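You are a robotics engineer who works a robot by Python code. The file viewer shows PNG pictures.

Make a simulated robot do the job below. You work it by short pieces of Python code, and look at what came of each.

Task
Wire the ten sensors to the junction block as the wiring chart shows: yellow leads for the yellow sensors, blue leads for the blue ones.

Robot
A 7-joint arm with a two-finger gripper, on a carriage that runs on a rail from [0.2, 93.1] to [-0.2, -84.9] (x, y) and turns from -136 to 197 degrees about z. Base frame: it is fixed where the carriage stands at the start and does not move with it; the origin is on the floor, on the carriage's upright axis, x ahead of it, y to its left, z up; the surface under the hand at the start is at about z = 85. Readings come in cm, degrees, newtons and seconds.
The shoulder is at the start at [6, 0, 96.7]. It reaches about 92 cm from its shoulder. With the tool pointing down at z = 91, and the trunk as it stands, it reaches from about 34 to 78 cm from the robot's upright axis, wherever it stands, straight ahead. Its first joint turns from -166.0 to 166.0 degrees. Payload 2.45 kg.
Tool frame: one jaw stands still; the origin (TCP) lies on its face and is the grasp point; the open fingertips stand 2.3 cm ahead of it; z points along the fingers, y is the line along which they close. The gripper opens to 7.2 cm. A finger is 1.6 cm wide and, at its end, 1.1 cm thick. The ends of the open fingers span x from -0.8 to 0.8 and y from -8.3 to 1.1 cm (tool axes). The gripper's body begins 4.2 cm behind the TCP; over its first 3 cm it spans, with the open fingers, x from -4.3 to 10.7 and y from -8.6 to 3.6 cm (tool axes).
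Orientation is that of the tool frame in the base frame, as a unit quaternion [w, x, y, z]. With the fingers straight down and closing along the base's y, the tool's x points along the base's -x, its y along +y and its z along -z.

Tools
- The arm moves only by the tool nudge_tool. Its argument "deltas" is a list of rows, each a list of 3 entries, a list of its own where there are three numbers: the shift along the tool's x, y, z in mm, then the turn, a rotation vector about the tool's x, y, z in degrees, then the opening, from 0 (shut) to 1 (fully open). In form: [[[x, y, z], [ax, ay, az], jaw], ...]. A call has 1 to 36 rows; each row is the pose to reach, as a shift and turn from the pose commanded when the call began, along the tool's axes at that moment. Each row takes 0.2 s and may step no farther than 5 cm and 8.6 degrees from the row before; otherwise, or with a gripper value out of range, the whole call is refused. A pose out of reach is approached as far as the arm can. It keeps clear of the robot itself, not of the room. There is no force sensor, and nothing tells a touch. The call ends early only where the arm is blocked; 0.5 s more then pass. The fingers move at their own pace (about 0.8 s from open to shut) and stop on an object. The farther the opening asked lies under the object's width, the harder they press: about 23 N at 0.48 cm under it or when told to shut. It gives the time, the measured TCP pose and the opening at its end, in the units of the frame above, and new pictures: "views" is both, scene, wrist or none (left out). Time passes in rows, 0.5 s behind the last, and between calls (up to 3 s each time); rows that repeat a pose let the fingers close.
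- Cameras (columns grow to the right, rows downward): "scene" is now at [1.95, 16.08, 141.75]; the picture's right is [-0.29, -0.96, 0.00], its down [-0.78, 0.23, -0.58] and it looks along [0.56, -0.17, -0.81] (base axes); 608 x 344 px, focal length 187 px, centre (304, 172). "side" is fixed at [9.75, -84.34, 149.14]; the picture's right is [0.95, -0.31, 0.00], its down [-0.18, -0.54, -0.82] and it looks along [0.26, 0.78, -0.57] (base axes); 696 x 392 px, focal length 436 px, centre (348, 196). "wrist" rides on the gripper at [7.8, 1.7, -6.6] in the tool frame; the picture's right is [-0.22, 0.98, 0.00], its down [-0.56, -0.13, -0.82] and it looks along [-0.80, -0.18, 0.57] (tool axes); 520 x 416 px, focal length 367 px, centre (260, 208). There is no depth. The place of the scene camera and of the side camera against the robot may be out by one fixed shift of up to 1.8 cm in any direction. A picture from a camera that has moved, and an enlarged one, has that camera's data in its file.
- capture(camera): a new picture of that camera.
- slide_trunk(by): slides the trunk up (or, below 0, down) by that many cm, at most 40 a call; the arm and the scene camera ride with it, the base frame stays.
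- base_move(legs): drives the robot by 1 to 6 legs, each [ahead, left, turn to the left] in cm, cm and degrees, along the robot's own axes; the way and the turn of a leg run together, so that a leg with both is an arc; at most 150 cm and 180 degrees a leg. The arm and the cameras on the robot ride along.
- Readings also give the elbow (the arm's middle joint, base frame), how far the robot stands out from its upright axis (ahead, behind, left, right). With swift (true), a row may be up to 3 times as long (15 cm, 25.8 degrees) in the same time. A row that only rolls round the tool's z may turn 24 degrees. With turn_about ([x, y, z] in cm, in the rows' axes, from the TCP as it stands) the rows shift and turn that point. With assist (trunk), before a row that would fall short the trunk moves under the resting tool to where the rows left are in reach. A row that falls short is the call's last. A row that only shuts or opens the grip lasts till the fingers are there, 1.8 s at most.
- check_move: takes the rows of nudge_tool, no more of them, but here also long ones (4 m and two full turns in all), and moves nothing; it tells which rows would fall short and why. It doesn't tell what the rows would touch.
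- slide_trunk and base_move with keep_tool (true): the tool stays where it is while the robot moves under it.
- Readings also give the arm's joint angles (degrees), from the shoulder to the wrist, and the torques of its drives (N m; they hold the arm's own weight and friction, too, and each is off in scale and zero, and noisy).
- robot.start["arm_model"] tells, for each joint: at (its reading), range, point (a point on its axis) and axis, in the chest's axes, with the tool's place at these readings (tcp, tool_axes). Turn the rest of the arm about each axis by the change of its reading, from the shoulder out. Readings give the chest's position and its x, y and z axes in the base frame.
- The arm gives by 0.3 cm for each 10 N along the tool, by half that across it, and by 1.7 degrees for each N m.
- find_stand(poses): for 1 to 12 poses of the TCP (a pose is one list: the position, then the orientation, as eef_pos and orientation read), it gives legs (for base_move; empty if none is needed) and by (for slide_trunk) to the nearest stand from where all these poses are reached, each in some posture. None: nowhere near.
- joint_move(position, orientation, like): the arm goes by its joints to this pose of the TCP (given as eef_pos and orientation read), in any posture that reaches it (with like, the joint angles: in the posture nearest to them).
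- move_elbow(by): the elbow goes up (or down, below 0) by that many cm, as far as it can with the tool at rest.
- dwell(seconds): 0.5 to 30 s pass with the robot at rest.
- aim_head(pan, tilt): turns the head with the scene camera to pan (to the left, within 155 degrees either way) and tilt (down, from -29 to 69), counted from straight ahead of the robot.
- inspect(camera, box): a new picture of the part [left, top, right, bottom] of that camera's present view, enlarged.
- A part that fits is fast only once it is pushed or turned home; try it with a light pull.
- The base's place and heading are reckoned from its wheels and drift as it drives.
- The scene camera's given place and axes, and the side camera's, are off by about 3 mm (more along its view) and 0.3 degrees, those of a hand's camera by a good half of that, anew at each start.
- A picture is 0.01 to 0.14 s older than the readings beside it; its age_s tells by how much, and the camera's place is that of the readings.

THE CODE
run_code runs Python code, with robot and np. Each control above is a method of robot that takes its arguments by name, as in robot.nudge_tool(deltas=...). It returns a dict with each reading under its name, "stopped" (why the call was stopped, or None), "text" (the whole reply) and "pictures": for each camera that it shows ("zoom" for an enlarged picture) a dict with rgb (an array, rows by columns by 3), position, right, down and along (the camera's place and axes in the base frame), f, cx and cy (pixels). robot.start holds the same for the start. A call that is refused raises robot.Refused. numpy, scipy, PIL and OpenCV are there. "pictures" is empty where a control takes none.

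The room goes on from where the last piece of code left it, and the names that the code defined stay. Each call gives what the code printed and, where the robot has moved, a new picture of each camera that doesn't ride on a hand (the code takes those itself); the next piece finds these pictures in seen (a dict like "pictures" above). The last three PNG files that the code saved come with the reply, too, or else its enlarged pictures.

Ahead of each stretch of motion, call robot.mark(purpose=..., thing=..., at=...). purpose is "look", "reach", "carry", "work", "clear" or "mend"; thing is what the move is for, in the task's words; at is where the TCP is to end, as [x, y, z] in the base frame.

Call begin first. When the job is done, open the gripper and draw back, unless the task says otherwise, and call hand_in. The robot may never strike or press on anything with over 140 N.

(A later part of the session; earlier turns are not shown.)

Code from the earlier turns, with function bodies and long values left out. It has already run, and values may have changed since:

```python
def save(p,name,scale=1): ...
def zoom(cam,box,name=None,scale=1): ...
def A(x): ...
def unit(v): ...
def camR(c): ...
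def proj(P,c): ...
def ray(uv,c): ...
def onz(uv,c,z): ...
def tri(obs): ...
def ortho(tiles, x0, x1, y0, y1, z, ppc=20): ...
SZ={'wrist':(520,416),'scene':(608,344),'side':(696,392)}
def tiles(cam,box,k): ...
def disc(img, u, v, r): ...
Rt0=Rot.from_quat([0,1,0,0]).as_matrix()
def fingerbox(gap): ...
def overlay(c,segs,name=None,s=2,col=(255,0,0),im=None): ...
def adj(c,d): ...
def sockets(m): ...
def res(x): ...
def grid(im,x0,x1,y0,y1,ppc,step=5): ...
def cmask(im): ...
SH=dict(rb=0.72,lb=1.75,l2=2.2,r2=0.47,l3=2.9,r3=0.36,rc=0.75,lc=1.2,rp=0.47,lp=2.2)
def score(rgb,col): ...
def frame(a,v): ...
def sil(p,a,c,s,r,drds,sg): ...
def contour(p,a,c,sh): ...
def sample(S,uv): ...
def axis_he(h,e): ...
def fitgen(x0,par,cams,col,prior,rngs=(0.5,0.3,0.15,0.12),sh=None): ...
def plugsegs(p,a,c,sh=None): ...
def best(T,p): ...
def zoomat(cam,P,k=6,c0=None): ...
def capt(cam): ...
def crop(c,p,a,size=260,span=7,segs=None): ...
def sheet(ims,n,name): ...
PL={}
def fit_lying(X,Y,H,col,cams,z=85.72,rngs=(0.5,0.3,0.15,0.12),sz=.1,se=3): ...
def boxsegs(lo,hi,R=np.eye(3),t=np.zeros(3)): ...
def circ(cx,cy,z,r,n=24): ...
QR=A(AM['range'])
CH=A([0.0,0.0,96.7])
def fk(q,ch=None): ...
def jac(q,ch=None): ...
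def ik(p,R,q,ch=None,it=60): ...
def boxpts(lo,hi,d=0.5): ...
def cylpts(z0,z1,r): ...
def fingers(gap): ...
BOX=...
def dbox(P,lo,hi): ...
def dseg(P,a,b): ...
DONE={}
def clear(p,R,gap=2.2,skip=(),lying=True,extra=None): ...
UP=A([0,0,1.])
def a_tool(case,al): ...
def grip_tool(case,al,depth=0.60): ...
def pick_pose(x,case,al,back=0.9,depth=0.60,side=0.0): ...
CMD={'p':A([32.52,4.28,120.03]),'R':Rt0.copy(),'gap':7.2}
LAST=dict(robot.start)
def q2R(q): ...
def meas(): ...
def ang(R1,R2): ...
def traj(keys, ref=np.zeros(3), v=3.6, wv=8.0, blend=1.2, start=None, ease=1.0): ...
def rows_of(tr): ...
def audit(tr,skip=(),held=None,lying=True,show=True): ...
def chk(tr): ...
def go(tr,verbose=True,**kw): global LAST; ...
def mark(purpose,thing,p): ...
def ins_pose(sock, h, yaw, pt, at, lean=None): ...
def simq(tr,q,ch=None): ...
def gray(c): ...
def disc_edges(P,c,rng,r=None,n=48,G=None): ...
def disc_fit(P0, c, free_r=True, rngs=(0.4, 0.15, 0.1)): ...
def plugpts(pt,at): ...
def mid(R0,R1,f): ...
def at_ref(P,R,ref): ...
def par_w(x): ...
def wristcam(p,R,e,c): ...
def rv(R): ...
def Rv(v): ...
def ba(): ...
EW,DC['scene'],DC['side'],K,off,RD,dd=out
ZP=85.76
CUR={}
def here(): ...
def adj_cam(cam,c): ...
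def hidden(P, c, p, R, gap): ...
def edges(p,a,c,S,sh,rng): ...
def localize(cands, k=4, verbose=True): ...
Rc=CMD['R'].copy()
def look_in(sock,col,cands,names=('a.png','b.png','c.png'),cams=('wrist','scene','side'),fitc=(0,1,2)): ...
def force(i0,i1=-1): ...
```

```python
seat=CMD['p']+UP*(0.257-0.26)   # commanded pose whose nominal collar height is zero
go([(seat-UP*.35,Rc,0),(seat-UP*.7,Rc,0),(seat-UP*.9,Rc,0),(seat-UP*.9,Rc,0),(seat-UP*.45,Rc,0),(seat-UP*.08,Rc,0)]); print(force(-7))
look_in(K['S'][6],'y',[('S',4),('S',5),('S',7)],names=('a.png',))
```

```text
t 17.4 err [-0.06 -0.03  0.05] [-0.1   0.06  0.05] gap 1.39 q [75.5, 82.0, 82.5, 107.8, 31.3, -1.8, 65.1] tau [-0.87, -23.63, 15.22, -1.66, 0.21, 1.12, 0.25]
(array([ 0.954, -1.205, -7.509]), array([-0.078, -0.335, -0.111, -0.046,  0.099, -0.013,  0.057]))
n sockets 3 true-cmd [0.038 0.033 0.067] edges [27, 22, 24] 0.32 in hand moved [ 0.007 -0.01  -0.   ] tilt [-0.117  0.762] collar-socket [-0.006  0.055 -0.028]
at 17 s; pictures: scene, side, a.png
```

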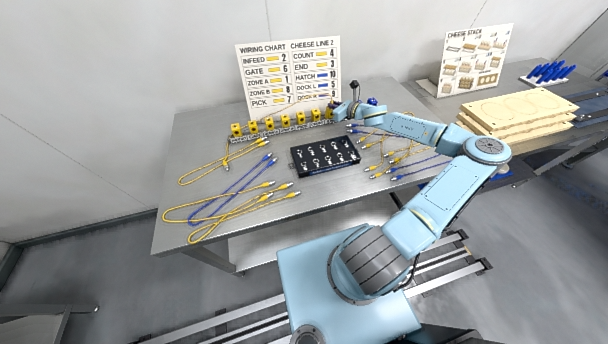

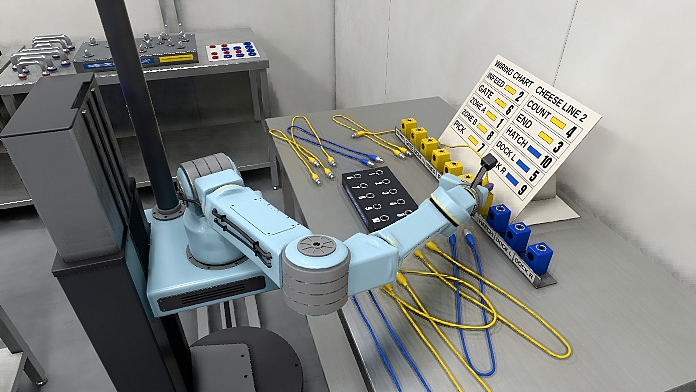

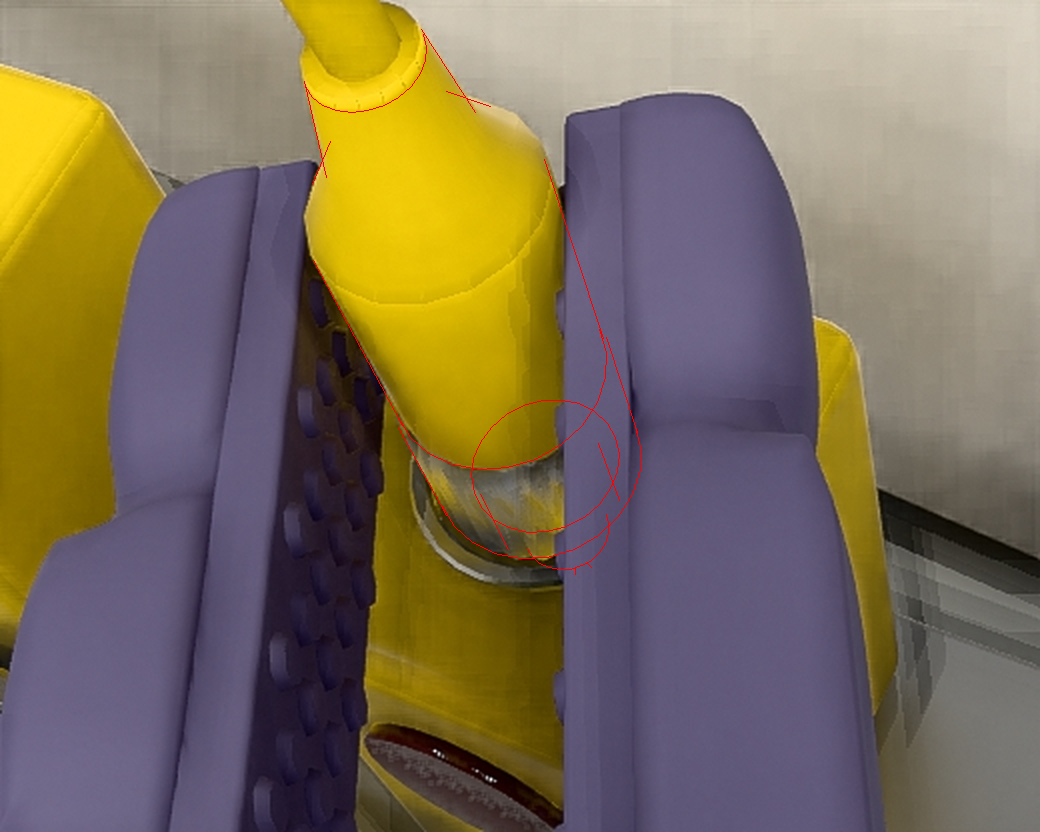

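```python
mark('clear','yellow lead, plug in sensor END',CMD['p']-CMD['R'][:,2]*4)
go([(CMD['p'],Rc,2.2)]); print(force(-8))
LAST['finger_gap']
look_in(K['S'][6],'y',[('S',4),('S',5),('S',7)],names=('a.png',))
```

```text
t 18.2 err [-0.05  0.    0.32] [0.23 0.06 0.01] gap 2.19 q [75.5, 82.1, 82.7, 107.7, 31.4, -1.5, 65.2] tau [-0.21, -20.88, 10.74, -0.96, 0.02, 0.38, 0.1]
(array([ 1.959, -0.517,  1.133]), array([ 0.029, -0.045,  0.19 ,  0.247, -0.07 , -0.066, -0.031]))
n sockets 3 true-cmd [0.056 0.041 0.368] edges [25, 25, 20] 0.21 in hand moved [-0.254 -0.022 -0.01 ] tilt [ 1.423 -1.73 ] collar-socket [-0.011  0.001  0.025]
at 18 s; pictures: scene, side, a.png
```

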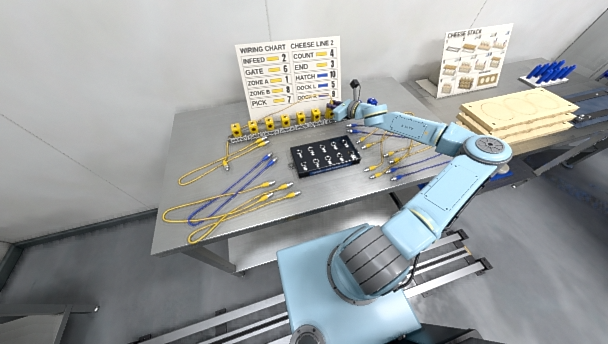

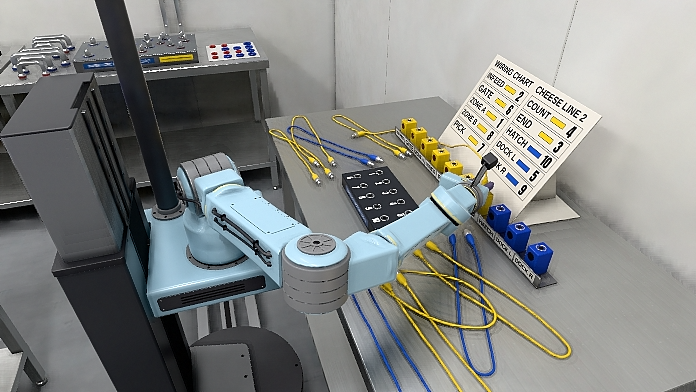

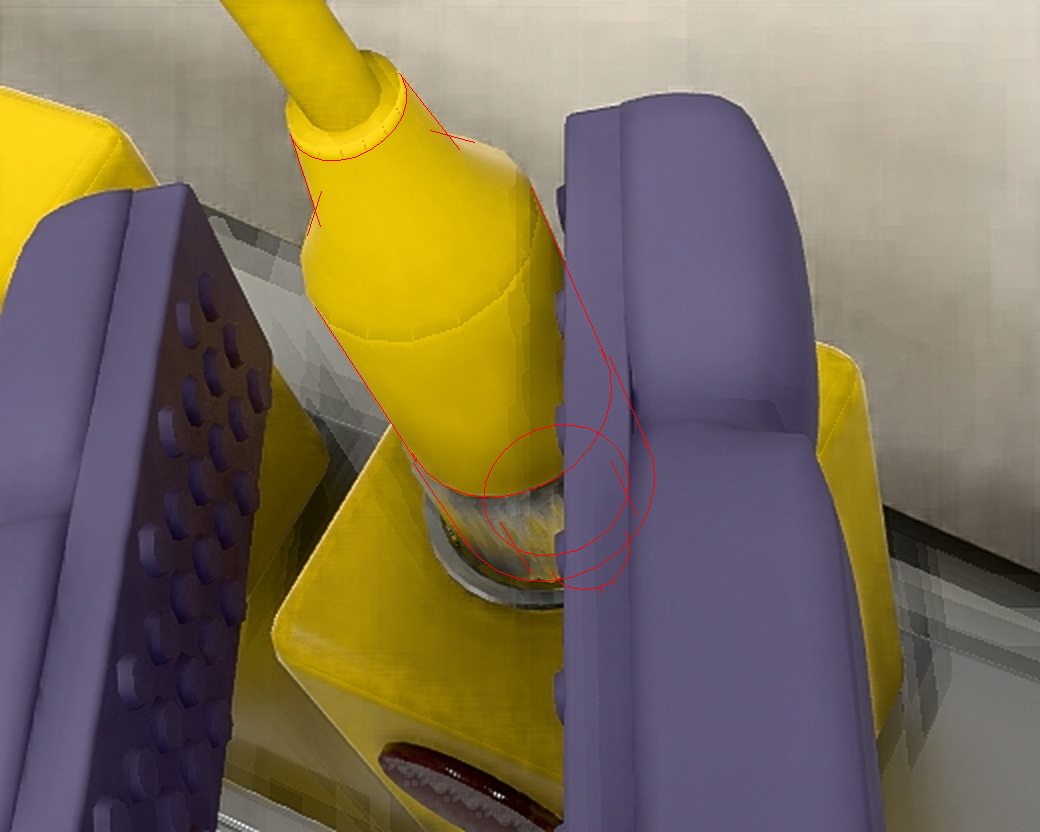

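```python
CMD['p']=CMD['p']+A([.03,.03,.35]); DONE['END']=K['S'][6]; PL.pop('L1a')
def survey(name='a.png',box=(24,72,-42,46),cams=('scene','side'),z=None,ppc=15,k=5):
    ims=[]; global TT; TT={}
    for cam in cams:
        c0=capt(cam); uv=proj(A([[x,y,86] for x in box[:2] for y in box[2:]]),c0); W,H=SZ[cam]
        b=[max(0,int(uv[:,0].min())),max(0,int(uv[:,1].min())),min(W,int(uv[:,0].max())+1),min(H,int(uv[:,1].max())+1)]
        TT[cam]=[adj_cam(cam,c) for c in tiles(cam,b,k)]
        ims.append(grid(ortho(TT[cam],*box,z or ZP,ppc),*box,ppc,2 if ppc>=22 else 5))
    if len(ims)==2 and ims[0].width>ims[0].height*1.2: sheet(ims,1,name)
    else: sheet(ims,len(ims),name)
survey('a.png',(46,68,12,42),ppc=24)
```

```text
at 18 s; pictures: a.png
```

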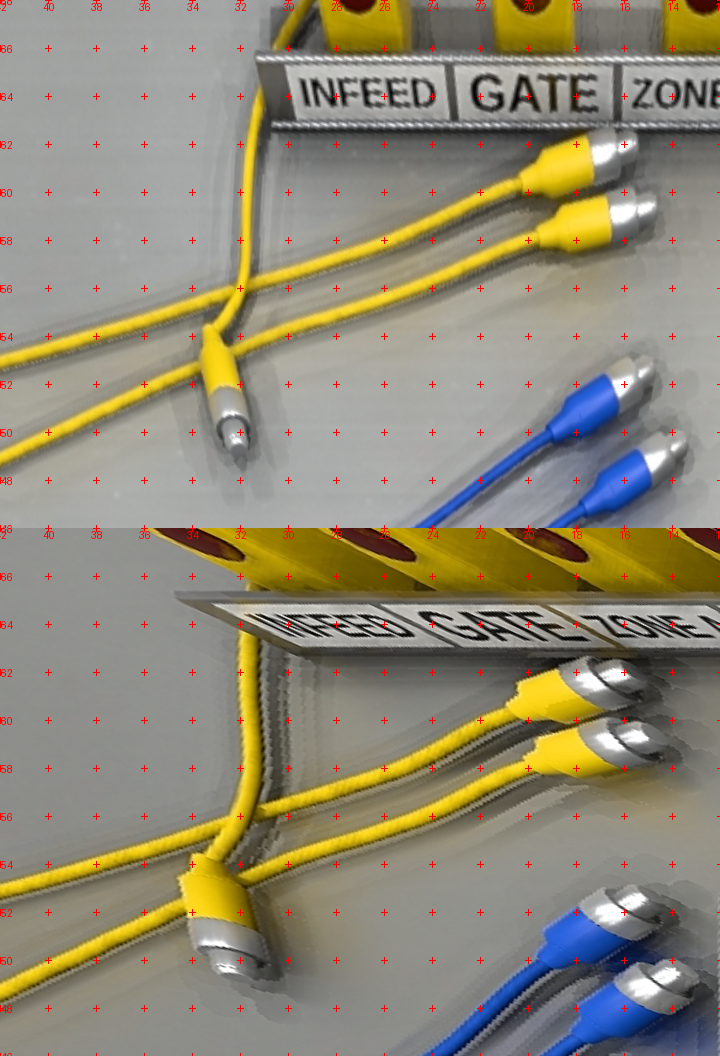

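```python
def refit(n,guess=None,cams=('scene','side'),name=None,sz=.25,se=8,rngs=(0.5,0.3,0.15,0.12)):
    col=PL[n][1]; x0=PL[n][0] if guess is None else A([guess[0],guess[1],ZP,guess[2],0])
    Z=[zoomat(c,x0[:3]-axis_he(x0[3],0)*.5,6 if c!='wrist' else float(np.clip(np.linalg.norm(x0[:3]-capt('wrist')['position'])/7.5,1.2,6))) for c in cams]
    x,nn,md=fitgen(x0,lambda x:(x[:3],axis_he(x[3],x[4]),SH),Z,col,lambda x:A([(x[2]-ZP)/sz,x[4]/se]),rngs=rngs)
    print(n,x,nn,round(md,2),'moved',x-PL[n][0]); PL[n]=(x,col)
    ims=[crop(c,x[:3],axis_he(x[3],x[4]),400) for c in Z]
    if name: sheet(ims,len(ims),name)
    return ims
ims=refit('L1b',(51.3,32.5,-166))+refit('L2b',(58.8,16.7,-76))+refit('L2a')
sheet(ims,2,'a.png')
def poly(pts,z=85.27): return A([[p[0],p[1],p[2] if len(p)>2 else z] for p in pts])
def dpoly(P,L): return min(dseg(P,a,b).min() for a,b in zip(L[:-1],L[1:]))-.22
Lb=poly([(55.5,26),(54.2,30),(53.45,32),(52.7,34),(51.8,36),(50.9,38)])
for al in (50,45,40):
  for back in (.9,.6,.4):
    p,R=pick_pose(PL['L1b'][0],1,al,back=back,depth=.55,side=.22)
    print(al,back,round(dpoly(fingers(2.0)@R.T+p,Lb),2),clear(p,R,2.0,skip=('L1b',)),(fingers(2.0)@R.T+p)[:,2].min().round(2))
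```

```text
L1b [  51.265   32.544   85.786 -168.304   -2.393] [37, 41] 0.16 moved [ -5.036  24.366   0.03  -54.42   -0.952]
L2b [ 58.871  16.741  85.789 -72.063  -3.184] [51, 40] 0.36 moved [ 0.737  0.324 -0.03  -4.469 -2.307]
L2a [ 61.346  17.542  85.833 -66.284  -1.858] [50, 43] 0.36 moved [ 0.066  0.045  0.01   0.445 -0.224]
50 0.9 0.18 {'body': (1.97, 'table'), 'cam': (10.7, 'table'), 'wrist': (4.42, 'rail'), 'fing': (5.89, 'rail')} 85.22
50 0.6 0.38 {'body': (1.97, 'table'), 'cam': (10.7, 'table'), 'wrist': (4.51, 'rail'), 'fing': (6.16, 'rail')} 85.22
50 0.4 0.5 {'body': (1.97, 'table'), 'cam': (10.7, 'table'), 'wrist': (4.58, 'rail'), 'fing': (6.34, 'rail')} 85.22
45 0.9 0.18 {'body': (2.63, 'table'), 'cam': (11.18, 'table'), 'wrist': (5.1, 'rail'), 'fing': (6.28, 'rail')} 85.22
45 0.6 0.37 {'body': (2.63, 'table'), 'cam': (11.18, 'table'), 'wrist': (5.13, 'S0'), 'fing': (6.54, 'rail')} 85.22
45 0.4 0.51 {'body': (2.63, 'table'), 'cam': (11.18, 'table'), 'wrist': (5.15, 'S0'), 'fing': (6.72, 'rail')} 85.22
40 0.9 0.13 {'body': (3.26, 'table'), 'cam': (11.58, 'table'), 'wrist': (5.67, 'S0'), 'fing': (6.7, 'rail')} 85.22
40 0.6 0.35 {'body': (3.26, 'table'), 'cam': (11.58, 'table'), 'wrist': (5.7, 'S0'), 'fing': (6.96, 'rail')} 85.22
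40 0.4 0.5 {'body': (3.26, 'table'), 'cam': (11.58, 'table'), 'wrist': (5.73, 'S0'), 'fing': (7.14, 'rail')} 85.22
at 18 s; pictures: a.png
```

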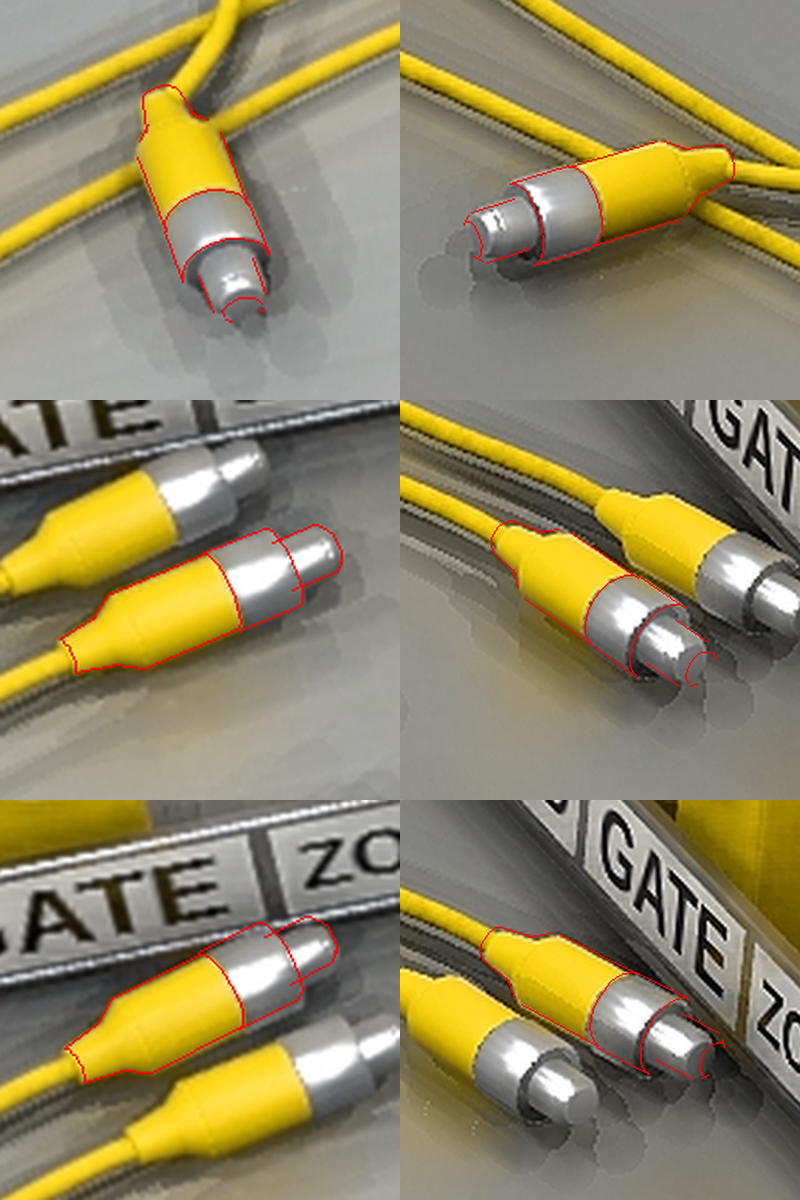

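```python
def arm_clear(q):
    p,R,pts,ax=fk(q); fore=np.linspace(pts[3],pts[5],8); up=np.linspace(pts[1],pts[3],8)
    return min(dbox(np.vstack([fore,up[2:]]),*BOX['table']).min()-6,99)
def qcheck(tr,q=None,show=True):
    q=A(LAST['joint angles']) if q is None else q
    Q=simq(tr,q); mg=np.minimum(Q[:,:7]-QR[:,0],QR[:,1]-Q[:,:7]).min(0)
    if show: print('end q',Q[-1,:7].round(),'margin',mg.round(),'dq',np.abs(np.diff(np.vstack([q,Q[:,:7]]),axis=0)).max(0).round(),'ikerr',Q[:,7].max().round(2),'arm clear',round(min(arm_clear(k[:7]) for k in Q),1),'elbow',fk(Q[-1,:7])[2][3].round())
    return Q
AL=50; BACK=.7
pg,Rg=pick_pose(PL['L1b'][0],1,AL,back=BACK,depth=.55,side=.22); g,a,u=grip_tool(1,AL,.55)
pre=pg+UP*3.0
p_,R_=CMD['p'],CMD['R']; g0=A([0,-.7,1.8])
Rdown=Rv([0,0,-70])@Rt0
k1=p_+R_[:,1]*.3; k2=k1-R_[:,2]*3.5+UP*1
tr=traj([(k1,R_,2.2,.6),(k2,R_,2.2,2.5),(at_ref([55,2,101],Rdown,g0),Rdown,2.1),(pre+UP*4,Rg,2.0),(pre,Rg,2.0,2.5)],ref=g0)
audit(tr[3:]); Q=qcheck(tr); chk(tr)
pi,Ri=ins_pose(K['B'][2],2.4,0,g+a*BACK,a); print(pi,clear(pi-UP*2.4,Ri,2.2))
R1=mid(Rg,Ri,.45)
t2=traj([(pg+UP*4,Rg,0,2.5),(at_ref([52,37,110],R1,g),R1,0),(at_ref([55,14,99],Ri,g),Ri,0),(at_ref([53,-2,96],Ri,g),Ri,0),(pi,Ri,0,2)],ref=g,start=(pg,Rg,0))
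qcheck(t2,Q[-1,:7]); audit(t2,skip=('L1b',));
```

```text
29 rows, max step [3.9 7.8] {'body': (3.45, 'S0', 28), 'cam': (12.37, 'S0', 28), 'wrist': (6.11, 'S0', 28), 'fing': (1.82, 'END', 1)}
end q [-23.  69.  25.  42. -70. 159. -39.] margin [ 85.  36.  64.  37.  85.   0. 103.] dq [ 7.  8. 11.  8.  9. 16. 23.] ikerr 1.3 arm clear 6.0 elbow [ 41.  17. 108.]
every row is in reach
[46.073 -3.38  94.122] {'body': (4.99, 'block'), 'cam': (2.73, 'block'), 'wrist': (7.05, 'block'), 'fing': (0.75, 'block')}
end q [  47.   15.   45.  144. -161.   19.  144.] margin [117.  47. 102.   3.   3.   8.  28.] dq [17.  6. 13. 14. 22. 17. 20.] ikerr 0.01 arm clear 8.3 elbow [ 17.  -8. 135.]
25 rows, max step [ 51.3 162.3] {'body': (2.31, 'table', 0), 'cam': (4.63, 'block', 23), 'wrist': (4.71, 'rail', 0), 'fing': (3.15, 'block', 24)}
at 18 s; pictures: scene, side
```

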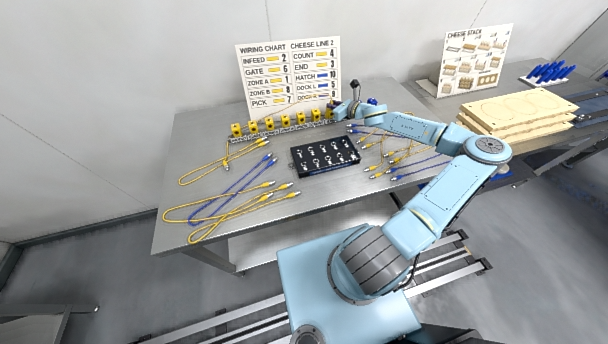

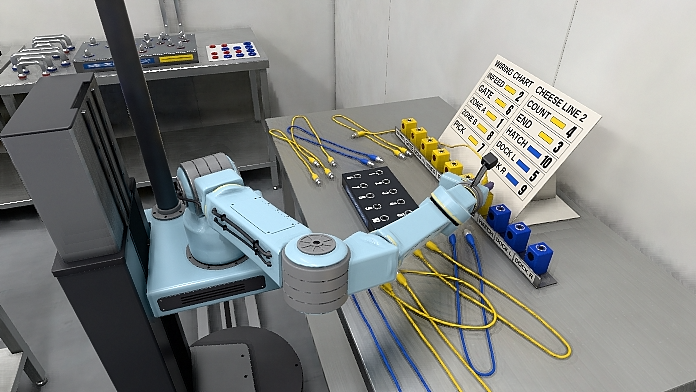

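```python
def bestq(p,R,ch,q=None,n=40):
    # posture with the elbow up, away from the limits
    az=np.degrees(np.arctan2(p[1]-ch[1],p[0]-6)); best=None
    for q3,q5 in ((0,0),(25,-70),(-25,70)):
        q=A([-az,40,q3,100,q5,70,-29]); 
        q,e=ik(p,R,q,ch,120)
        mg=min(np.minimum(q-QR[:,0],QR[:,1]-q)[[1,3,4,5,6]].min(),q[5])
        s=(e<.05,mg-abs(q[2])*.1)
        if best is None or s>best[0]: best=(s,q,e)
    return best[1].round(),round(best[2],1)
g,a,u=grip_tool(1,50,.55)
POS={'L1b':pick_pose(PL['L1b'][0],1,50),'L1b45':pick_pose(PL['L1b'][0],1,44),'L5b':pick_pose(PL['L5b'][0],1,50),'R1b':pick_pose(PL['R1b'][0],1,50)}
for nm,s,yw in (('B3',K['B'][2],0),('B3+35',K['B'][2],35),('B3-35',K['B'][2],-35),('B8',K['B'][7],0),('B8+40',K['B'][7],40),('COUNT',K['S'][5],0),('DOCKR',K['S'][9],0)): POS[nm]=ins_pose(s,0,yw,g+a*.8,a)
for ch in ((0,0,96.7),(0,0,108),(0,0,86),(0,22,96.7),(0,30,96.7)):
    print(ch)
    for nm,(p,R) in POS.items(): print('  ',nm,*bestq(p,R,ch))
```

```text
(0, 0, 96.7)
   L1b [-28.  70.  10.  42. -55. 153. -41.] 0.0
   L1b45 [-27.  66.  12.  49. -45. 136. -27.] 0.0
   L5b [-53.  31.  -5. 135. -59.  68. -33.] 0.0
   R1b [ 45.  37.  -8. 120.   4.  87. -16.] 0.0
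   B3 [ -30.   19.  -42.  145.  132.   31. -151.] 0.0
   B3+35 [   7.   19.  -15.  139.   83.   43. -153.] 0.0
   B3-35 [   1.   17.   10.  141. -117.   35.  135.] 0.0
   B8 [ -32.   11.  -44.  147.  142.   32. -164.] 8.0
   B8+40 [  12.   15.  -15.  147.   78.   46. -162.] 0.0
   COUNT [ -7.  30. -20. 110.  84.  17. -95.] 0.0
   DOCKR [ 25.  42. -18.  86.  56.  43. -97.] 0.0
(0, 0, 108)
   L1b [-28.  80.  12.  39. -46. 138. -30.] 0.0
   L1b45 [-26.  76.  14.  48. -40. 122. -19.] 0.0
   L5b [-59.  50. -12. 133. -54.  48. -20.] 0.0
   R1b [ 46.  52.  -6. 118.  13.  72. -18.] 0.0
   B3 [ -26.   45.  -40.  147.  134.   62. -163.] 0.7
   B3+35 [ 62.  53.  53. 141.  18. -23. -72.] 0.0
   B3-35 [   9.   39.   19.  143. -145.   57.  153.] 0.0
   B8 [ -27.   44.  -42.  147.  132.   73. -172.] 10.1
   B8+40 [  -5.   43.  -37.  147.   90.   76. -172.] 7.8
   COUNT [ -14.   46.  -31.  113.  119.   32. -131.] 0.0
   DOCKR [  27.   52.  -14.   89.   76.   37. -116.] 0.0
(0, 0, 86)
   L1b [ -37.  110. -147.   16. -112.  164. -172.] 47.8
   L1b45 [-25.  61.  19.  42. -74. 164. -48.] 1.5
   L5b [-49.  16.  -0. 131. -63.  89. -51.] 0.0
   R1b [ 45.  24.  -8. 116.  -7. 105. -15.] 0.0
   B3 [  4.  -0.  -3. 137.  48.   7. -56.] 0.0
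   B3+35 [   3.    5.  -18.  131.   52.   44. -117.] 0.0
   B3-35 [  9.   3.  17. 133. -76.  34.  90.] 0.0
   B8 [ -1.  -9.  -8. 145.  45.   6. -55.] 0.0
   B8+40 [  41.   -2.   15.  138.   48.   50. -125.] 0.0
   COUNT [-17.  23. -34. 102.  43.  29. -58.] 0.0
   DOCKR [ 24.  36. -21.  78.  39.  54. -83.] 0.0
(0, 22, 96.7)
   L1b [-15.  55.  -3.  76. -40. 124. -44.] 0.0
   L1b45 [-16.  52.  -4.  80. -34. 114. -38.] 0.0
   L5b [ -22.   26.  -12.  147. -100.   52.  -14.] 7.3
   R1b [ 71.  55.  14.  76. -32. 118. -17.] 0.0
   B3 [  28.   24.  -17.  129.   89.   37. -141.] 0.0
   B3+35 [  80.   37.   43.  116.   21.   36. -114.] 0.0
   B3-35 [  -8.   28.  -46.  133.  127.   24. -128.] 0.0
   B8 [  35.   20.  -16.  136.   88.   40. -150.] 0.0
   B8+40 [  88.   34.   45.  121.   19.   41. -124.] 0.0
   COUNT [ 19.  39. -19.  93.  62.  38. -98.] 0.0
   DOCKR [ 48.  75. -21.  14.  30.  81. -82.] 0.3
(0, 30, 96.7)
   L1b [ -8.  53.  -3.  80. -43. 120. -47.] 0.0
   L1b45 [ -8.  50.  -4.  83. -37. 110. -42.] 0.0
   L5b [  -6.   26.  -16.  147. -121.   51.  -10.] 7.9
   R1b [ 70.  67.  10.  49. -51. 146. -37.] 0.0
   B3 [  39.   29.  -13.  118.   74.   41. -134.] 0.0
   B3+35 [  80.   42.   40.  103.   10.   47. -114.] 0.0
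   B3-35 [  14.   29.  -32.  124.  116.   23. -126.] 0.0
   B8 [  46.   25.  -13.  125.   73.   44. -142.] 0.0
   B8+40 [  88.   40.   41.  108.    7.   52. -123.] 0.0
   COUNT [ 28.  44. -18.  82.  53.  46. -96.] 0.0
   DOCKR [ 52.  81.  -8.   2.  15.  85. -81.] 7.0
at 18 s; pictures: none, as the robot has not moved
```

```python
def qcheck(tr,q=None,show=True,ch=None):
    q=A(LAST['joint angles']) if q is None else q; ch=A(LAST['chest position']) if ch is None else ch
    Q=simq(tr,q,ch); mg=np.minimum(Q[:,:7]-QR[:,0],QR[:,1]-Q[:,:7]).min(0); ac=[]
    for k in Q:
        pts=fk(k[:7],ch)[2]; P_=np.vstack([np.linspace(pts[3],pts[5],8)[:-1],np.linspace(pts[1],pts[3],8)[2:]]); ac.append(min(dbox(P_,*b).min() for b in BOX.values())-6)
    if show: print('end q',Q[-1,:7].round(),'margin',mg.round(),'dq',np.abs(np.diff(np.vstack([q,Q[:,:7]]),axis=0)).max(0).round(),'ikerr',Q[:,7].max().round(2),'min|q6|',np.abs(Q[:,5]).min().round(),'arm clear',round(min(ac),1),'elbow',fk(Q[-1,:7],ch)[2][3].round())
    return Q
AL=45; BACK=.7
pg,Rg=pick_pose(PL['L1b'][0],1,AL,back=BACK,depth=.55,side=.22); g,a,u=grip_tool(1,AL,.55); pre=pg+UP*3.0
tr=traj([(k1,R_,2.2,.6),(k2,R_,2.2,2.5),(at_ref([55,2,101],Rdown,g0),Rdown,2.1),(pre+UP*4,Rg,2.0),(pre,Rg,2.0,2.5)],ref=g0)
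Q=qcheck(tr); Q=qcheck([(pg,Rg,0)],Q[-1,:7])
for yw in (35,0,-35):
    pi,Ri=ins_pose(K['B'][2],2.4,yw,g+a*BACK,a); print(yw,clear(pi-UP*2.4,Ri,2.2))
    R1=mid(Rg,Ri,.45); R2=mid(Rg,Ri,.75)
    t2=traj([(pg+UP*4,Rg,0,2.5),(at_ref([52,37,110],R1,g),R1,0),(at_ref([54,24,110],R2,g),R2,0)],ref=g,start=(pg,Rg,0)); Q2=qcheck(t2,Q[-1,:7])
    t3=traj([(at_ref([55,10,97],Ri,g),Ri,0),(at_ref([53,-2,96],Ri,g),Ri,0),(pi,Ri,0,2)],ref=g,start=(t2[-1][0]-UP*12,R2,0)); qcheck(t3,Q2[-1,:7],ch=CH-UP*12); audit(t3,skip=('L1b',))
```

```text
end q [-17.  69.  43.  48. -72. 145. -19.] margin [ 85.  36.  64.  37.  91.  15. 103.] dq [ 5.  8.  5.  7.  7. 11. 14.] ikerr 0.01 min|q6| 1.0 arm clear 6.8 elbow [ 42.  14. 109.]
end q [-17.  71.  44.  49. -70. 139. -15.] margin [147.  47. 103.  47.  94.  25. 157.] dq [1. 2. 1. 1. 2. 5. 4.] ikerr 0.0 min|q6| 139.0 arm clear 5.3 elbow [ 43.  14. 107.]
35 {'body': (4.52, 'block'), 'cam': (1.08, 'block'), 'wrist': (6.26, 'block'), 'fing': (0.74, 'block')}
end q [ 25.  30.  76.  94. -56.  67.  10.] margin [139.  47.  71.  46.  93.  20. 154.] dq [10.  4.  5. 10.  4. 13.  5.] ikerr 0.01 min|q6| 67.0 arm clear 5.6 elbow [ 27.  -6. 131.]
end q [ 93.  46. 107. 130. -58.  33.  -4.] margin [ 71.  72.  40.  17. 106.  98. 161.] dq [10.  3.  5.  6.  1.  9.  5.] ikerr 0.01 min|q6| 31.0 arm clear 10.3 elbow [  8. -29. 113.]
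14 rows, max step [ 41.4 177.2] {'body': (6.92, 'block', 13), 'cam': (3.14, 'block', 13), 'wrist': (8.66, 'block', 13), 'fing': (3.14, 'block', 13)}
0 {'body': (4.52, 'block'), 'cam': (2.13, 'block'), 'wrist': (6.27, 'block'), 'fing': (0.74, 'block')}
end q [ 11.  26.  61.  92. -65.  76.  36.] margin [145.  47.  86.  46.  93.  20. 136.] dq [ 8.  5.  4. 11.  2. 12.  8.] ikerr 0.01 min|q6| 76.0 arm clear 5.6 elbow [ 26.  -0. 133.]
end q [132.   8. 130. 136. -35.   5.  27.] margin [ 32.  87.  17.  11.  99.  89. 116.] dq [21.  4. 16.  7. 18. 12. 20.] ikerr 0.01 min|q6| 5.0 arm clear 10.8 elbow [  6.  -4. 125.]
13 rows, max step [ 42.  164.4] {'body': (6.92, 'block', 12), 'cam': (3.75, 'block', 11), 'wrist': (8.67, 'block', 12), 'fing': (3.14, 'block', 12)}
-35 {'body': (4.52, 'block'), 'cam': (0.46, 'block'), 'wrist': (6.26, 'block'), 'fing': (0.74, 'block')}
end q [ -5.  29.  47.  82. -75.  97.  51.] margin [139.  47. 100.  44.  86.  20. 121.] dq [ 6.  5.  3. 10.  3. 10. 11.] ikerr 0.01 min|q6| 97.0 arm clear 5.6 elbow [ 27.   5. 131.]
end q [ 31.  -0.  40. 131. -77.  37.  89.] margin [133.  84.  99.  16.  82.  68.  83.] dq [5. 4. 1. 7. 3. 7. 8.] ikerr 0.01 min|q6| 37.0 arm clear 10.1 elbow [ 10.   1. 125.]
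13 rows, max step [ 42.4 152.2] {'body': (6.92, 'block', 12), 'cam': (2.8, 'block', 12), 'wrist': (8.66, 'block', 12), 'fing': (3.14, 'block', 12)}
at 18 s; pictures: none, as the robot has not moved
```

```python
audit(tr[3:]); chk(tr)
mark('reach','yellow lead of END, second plug',pg)
go(tr); here()
def pregrasp_fit(n,al,case=1,back=.8,depth=.55,side=.22,gap=2.0,name='a.png',cams=('wrist',)):
    here(); print('reading-cmd',CUR['pr']-CMD['p'])
    ims=refit(n,cams=cams,sz=.12)
    x=PL[n][0]; p,R=pick_pose(x,case,al,back=back,depth=depth,side=side); cw=capt('wrist')
    im=overlay(cw,plugsegs(x[:3],axis_he(x[3],x[4]),cw)); overlay(cw,fingerbox(gap)@R.T+p,name,col=(0,255,0),im=im)
    return p,R
pg,Rg=pregrasp_fit('L1b',AL,back=BACK); print(pg-CUR['p'])
save(zoomat('side',K['S'][6]+UP*2,6),'b.png',2)
```

```text
28 rows, max step [3.9 8. ] {'body': (4.19, 'S0', 27), 'cam': (12.75, 'END', 1), 'wrist': (6.63, 'S0', 27), 'fing': (1.83, 'END', 1)}
every row is in reach
t 24.7 err [-0.16  0.13 -0.23] [-0.06  0.14 -0.12] gap 2.02 q [-17.6, 68.5, 41.9, 47.8, -70.1, 144.0, -18.8] tau [0.13, -28.94, 4.33, -5.76, 0.45, 0.53, 0.12]
reading-cmd [-0.085  0.162 -0.246]
L1b [  51.352   32.626   85.747 -165.771   -1.909] [27] 0.1 moved [ 0.088  0.082 -0.038  2.533  0.484]
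[ 0.116 -0.012 -2.793]
at 25 s; pictures: scene, side, a.png, b.png
```

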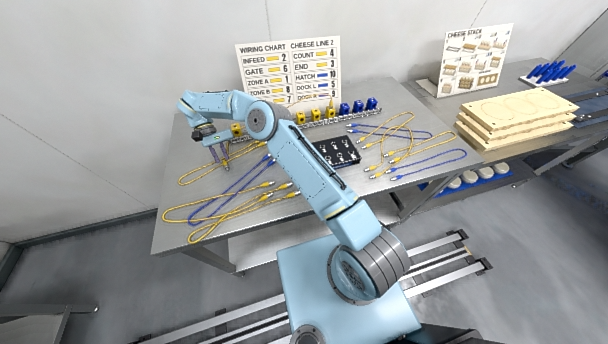

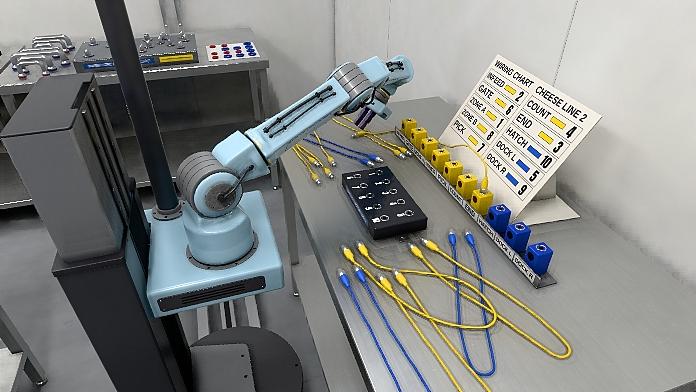

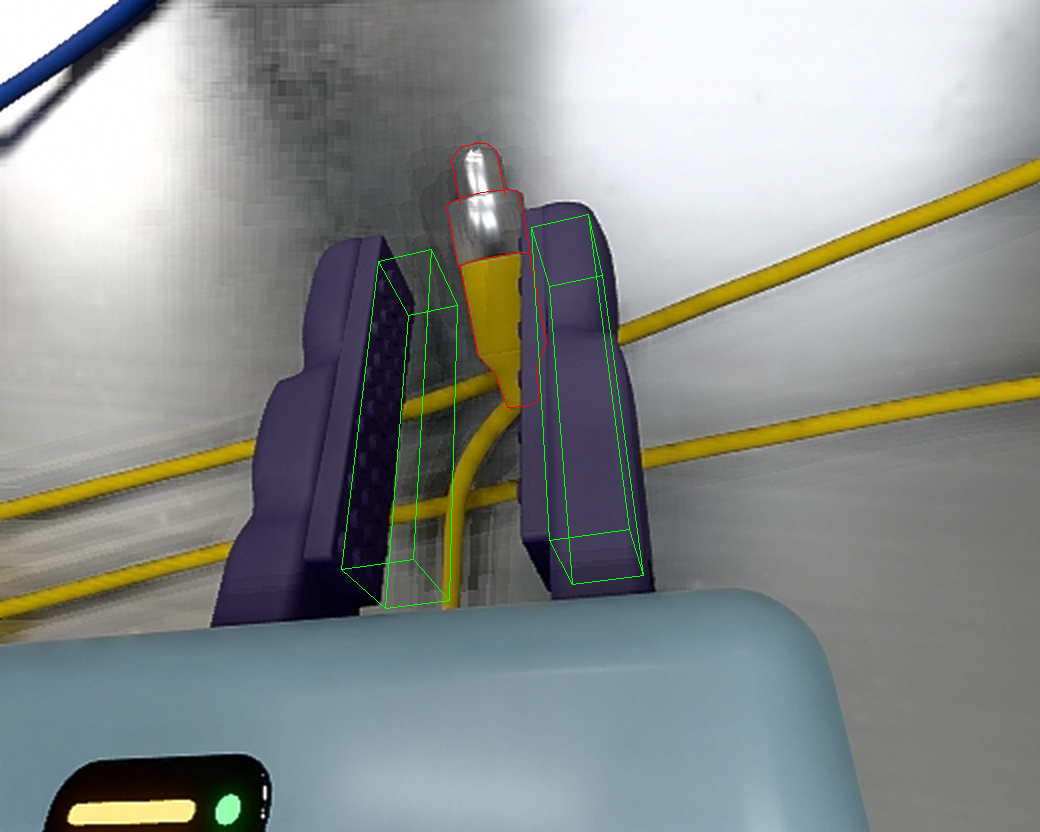

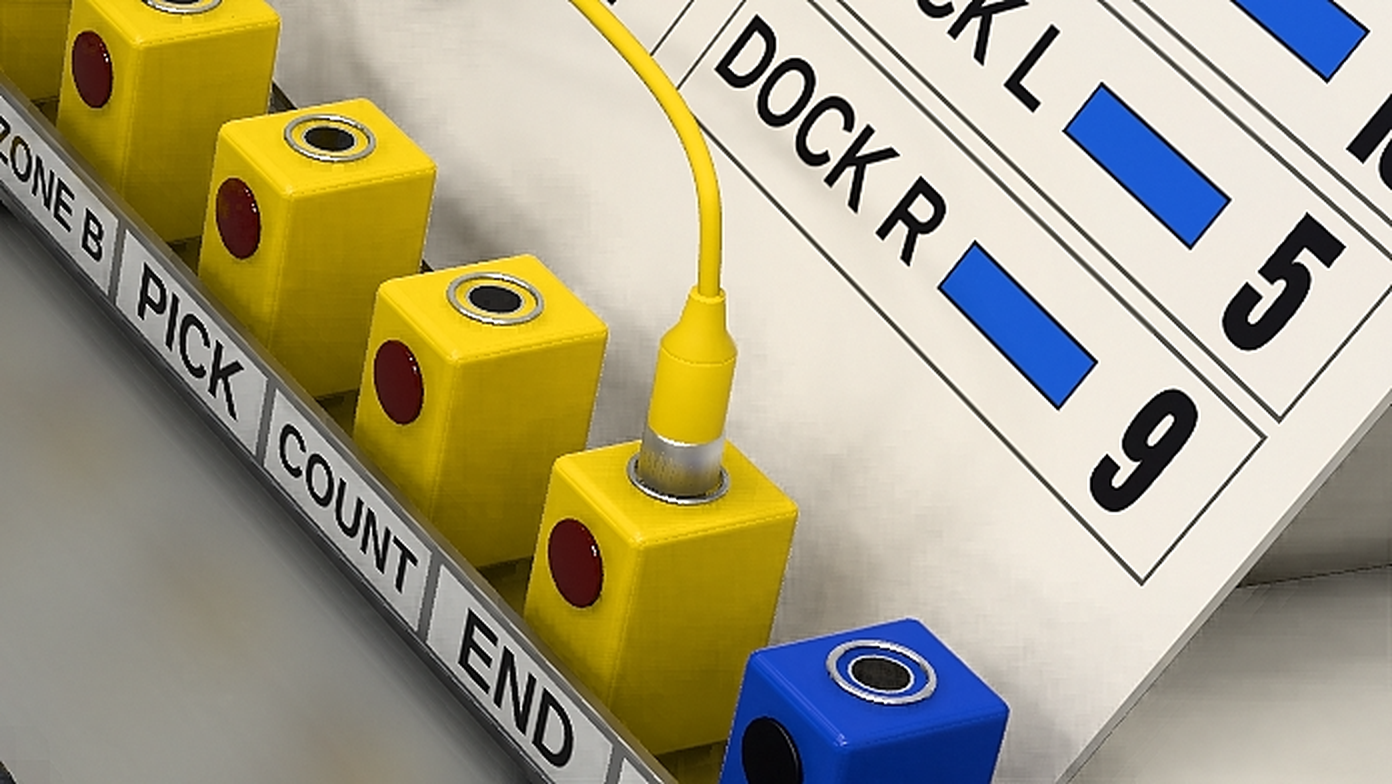

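```python
def sync(): CMD['p']=CUR['p'].copy()
def inhand(col,pt0,at0,name=None,k=2.4,cams=('wrist',),quiet=False):
    Pw=CUR['p']+CUR['R']@pt0; Z=[zoomat(c,Pw,k if c=='wrist' else 6) for c in cams]; e1=unit(np.cross(at0,[0,1,0])); e2=np.cross(at0,e1)
    def par(x): return CUR['p']+CUR['R']@x[:3],CUR['R']@unit(at0+e1*x[3]+e2*x[4]),SH
    x,nn,md=fitgen(np.r_[pt0,0,0],par,Z,col,lambda x:np.r_[(x[:3]-pt0)/A([.3,.05,.3]),x[3]/.08,x[4]/.02],rngs=(.4,.25,.12,.08))
    P_,a_,_=par(x); pt=x[:3]; at=CUR['R'].T@a_
    if not quiet: print('in hand',pt,'vs plan',pt-pt0,'tilt',np.degrees(x[3:]),nn,round(md,2))
    if name: overlay(Z[0],plugsegs(P_,a_,Z[0]),name)
    return pt,at
sync()
tr=traj([(pg+UP*1.2,Rg,2.0,1.5),(pg,Rg,2.0,1.0)],blend=.6)+[(pg,Rg,0)]
go(tr); here(); print(CUR['pr']-CMD['p'])
PT,AT=inhand('y',g+a*BACK+A([0,.04,0]),a,'a.png')
```

```text
t 26.7 err [-0.01 -0.28  0.12] [ 0.13  0.03 -0.11] gap 1.34 q [-18.1, 70.6, 41.2, 47.9, -70.4, 141.6, -19.9] tau [-0.27, -28.81, 4.13, -5.94, 0.38, 0.6, 0.09]
[ 0.037 -0.232  0.158]
in hand [ 0.064 -0.66   2.357] vs plan [-0.04   0.    -0.049] tilt [ 0.146 -0.43 ] [16] 0.23
at 27 s; pictures: scene, side, a.png
```

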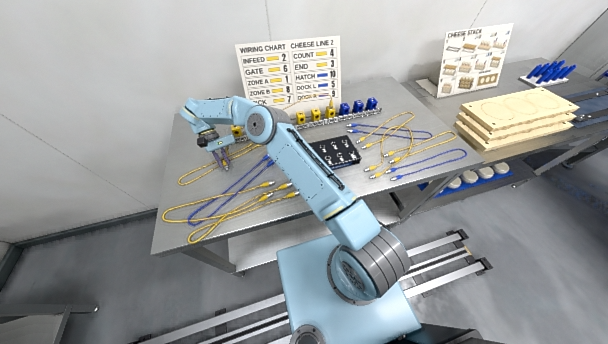

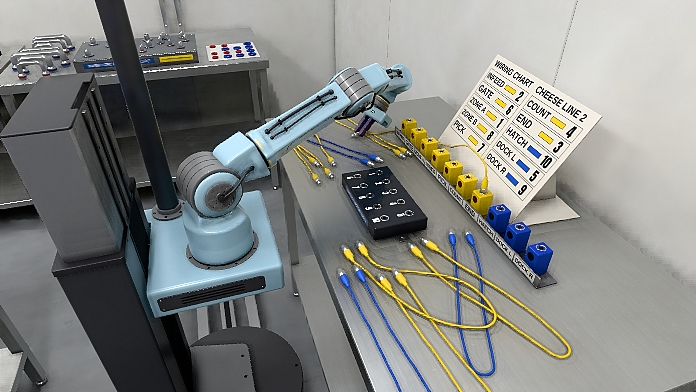

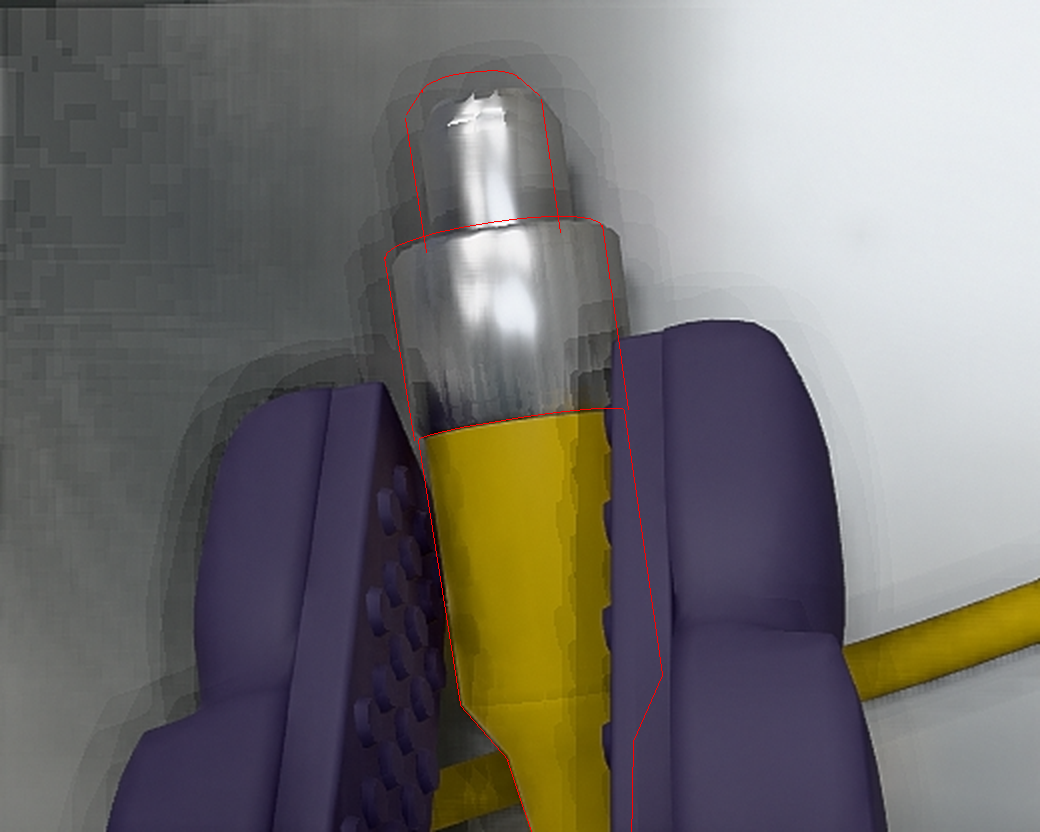

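```python
PL.pop('L1b'); YW=-28
pi,Ri=ins_pose(K['B'][2],2.4,YW,PT,AT); print(clear(pi-UP*2.4,Ri,2.2))
R1=mid(Rg,Ri,.25); R2=mid(Rg,Ri,.6)
tr=traj([(CMD['p']+UP*4,Rg,0,2.5),(at_ref([53,34,104],R1,g),R1,0),(at_ref([46.5,37,111],R2,g),R2,0,2.5)],ref=g)
rear=[p+R@(PT-AT*2.95) for p,R,_ in tr]; print(np.linalg.norm(A(rear)-(K['S'][6]+UP*4.15),axis=1).round(1))
audit(tr); qcheck(tr); chk(tr)
mark('carry','yellow lead of END, lift it clear of the sensors',tr[-1][0])
go(tr)
zoom('side',[300,30,560,230],'a.png',2); zoom('scene',[160,60,360,173],'b.png',2)
```

```text
{'body': (4.45, 'block'), 'cam': (0.65, 'block'), 'wrist': (6.21, 'block'), 'fing': (0.67, 'block')}
[50.2 49.9 49.6 49.4 49.5 49.9 50.5 51.6 52.9 54.4 55.8 56.9 57.1]
13 rows, max step [3.4 7.4] {'body': (2.76, 'S0', 0), 'cam': (11.46, 'table', 0), 'wrist': (5.6, 'rail', 0), 'fing': (6.74, 'rail', 0)}
end q [-24.  35.  45.  67. -73. 114.  37.] margin [140.  47. 102.  43.  90.  16. 135.] dq [ 1.  4.  2.  6.  2.  9. 12.] ikerr 0.01 min|q6| 114.0 arm clear 5.9 elbow [ 28.  13. 128.]
every row is in reach
t 29.9 err [ 0.11 -0.34 -0.04] [-0.23 -0.11  0.27] gap 1.34 q [-22.1, 35.0, 47.3, 67.6, -73.8, 114.4, 37.4] tau [-0.44, -20.56, 3.39, -7.91, -0.16, -0.02, -0.09]
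at 31 s; pictures: scene, side, a.png, b.png
```

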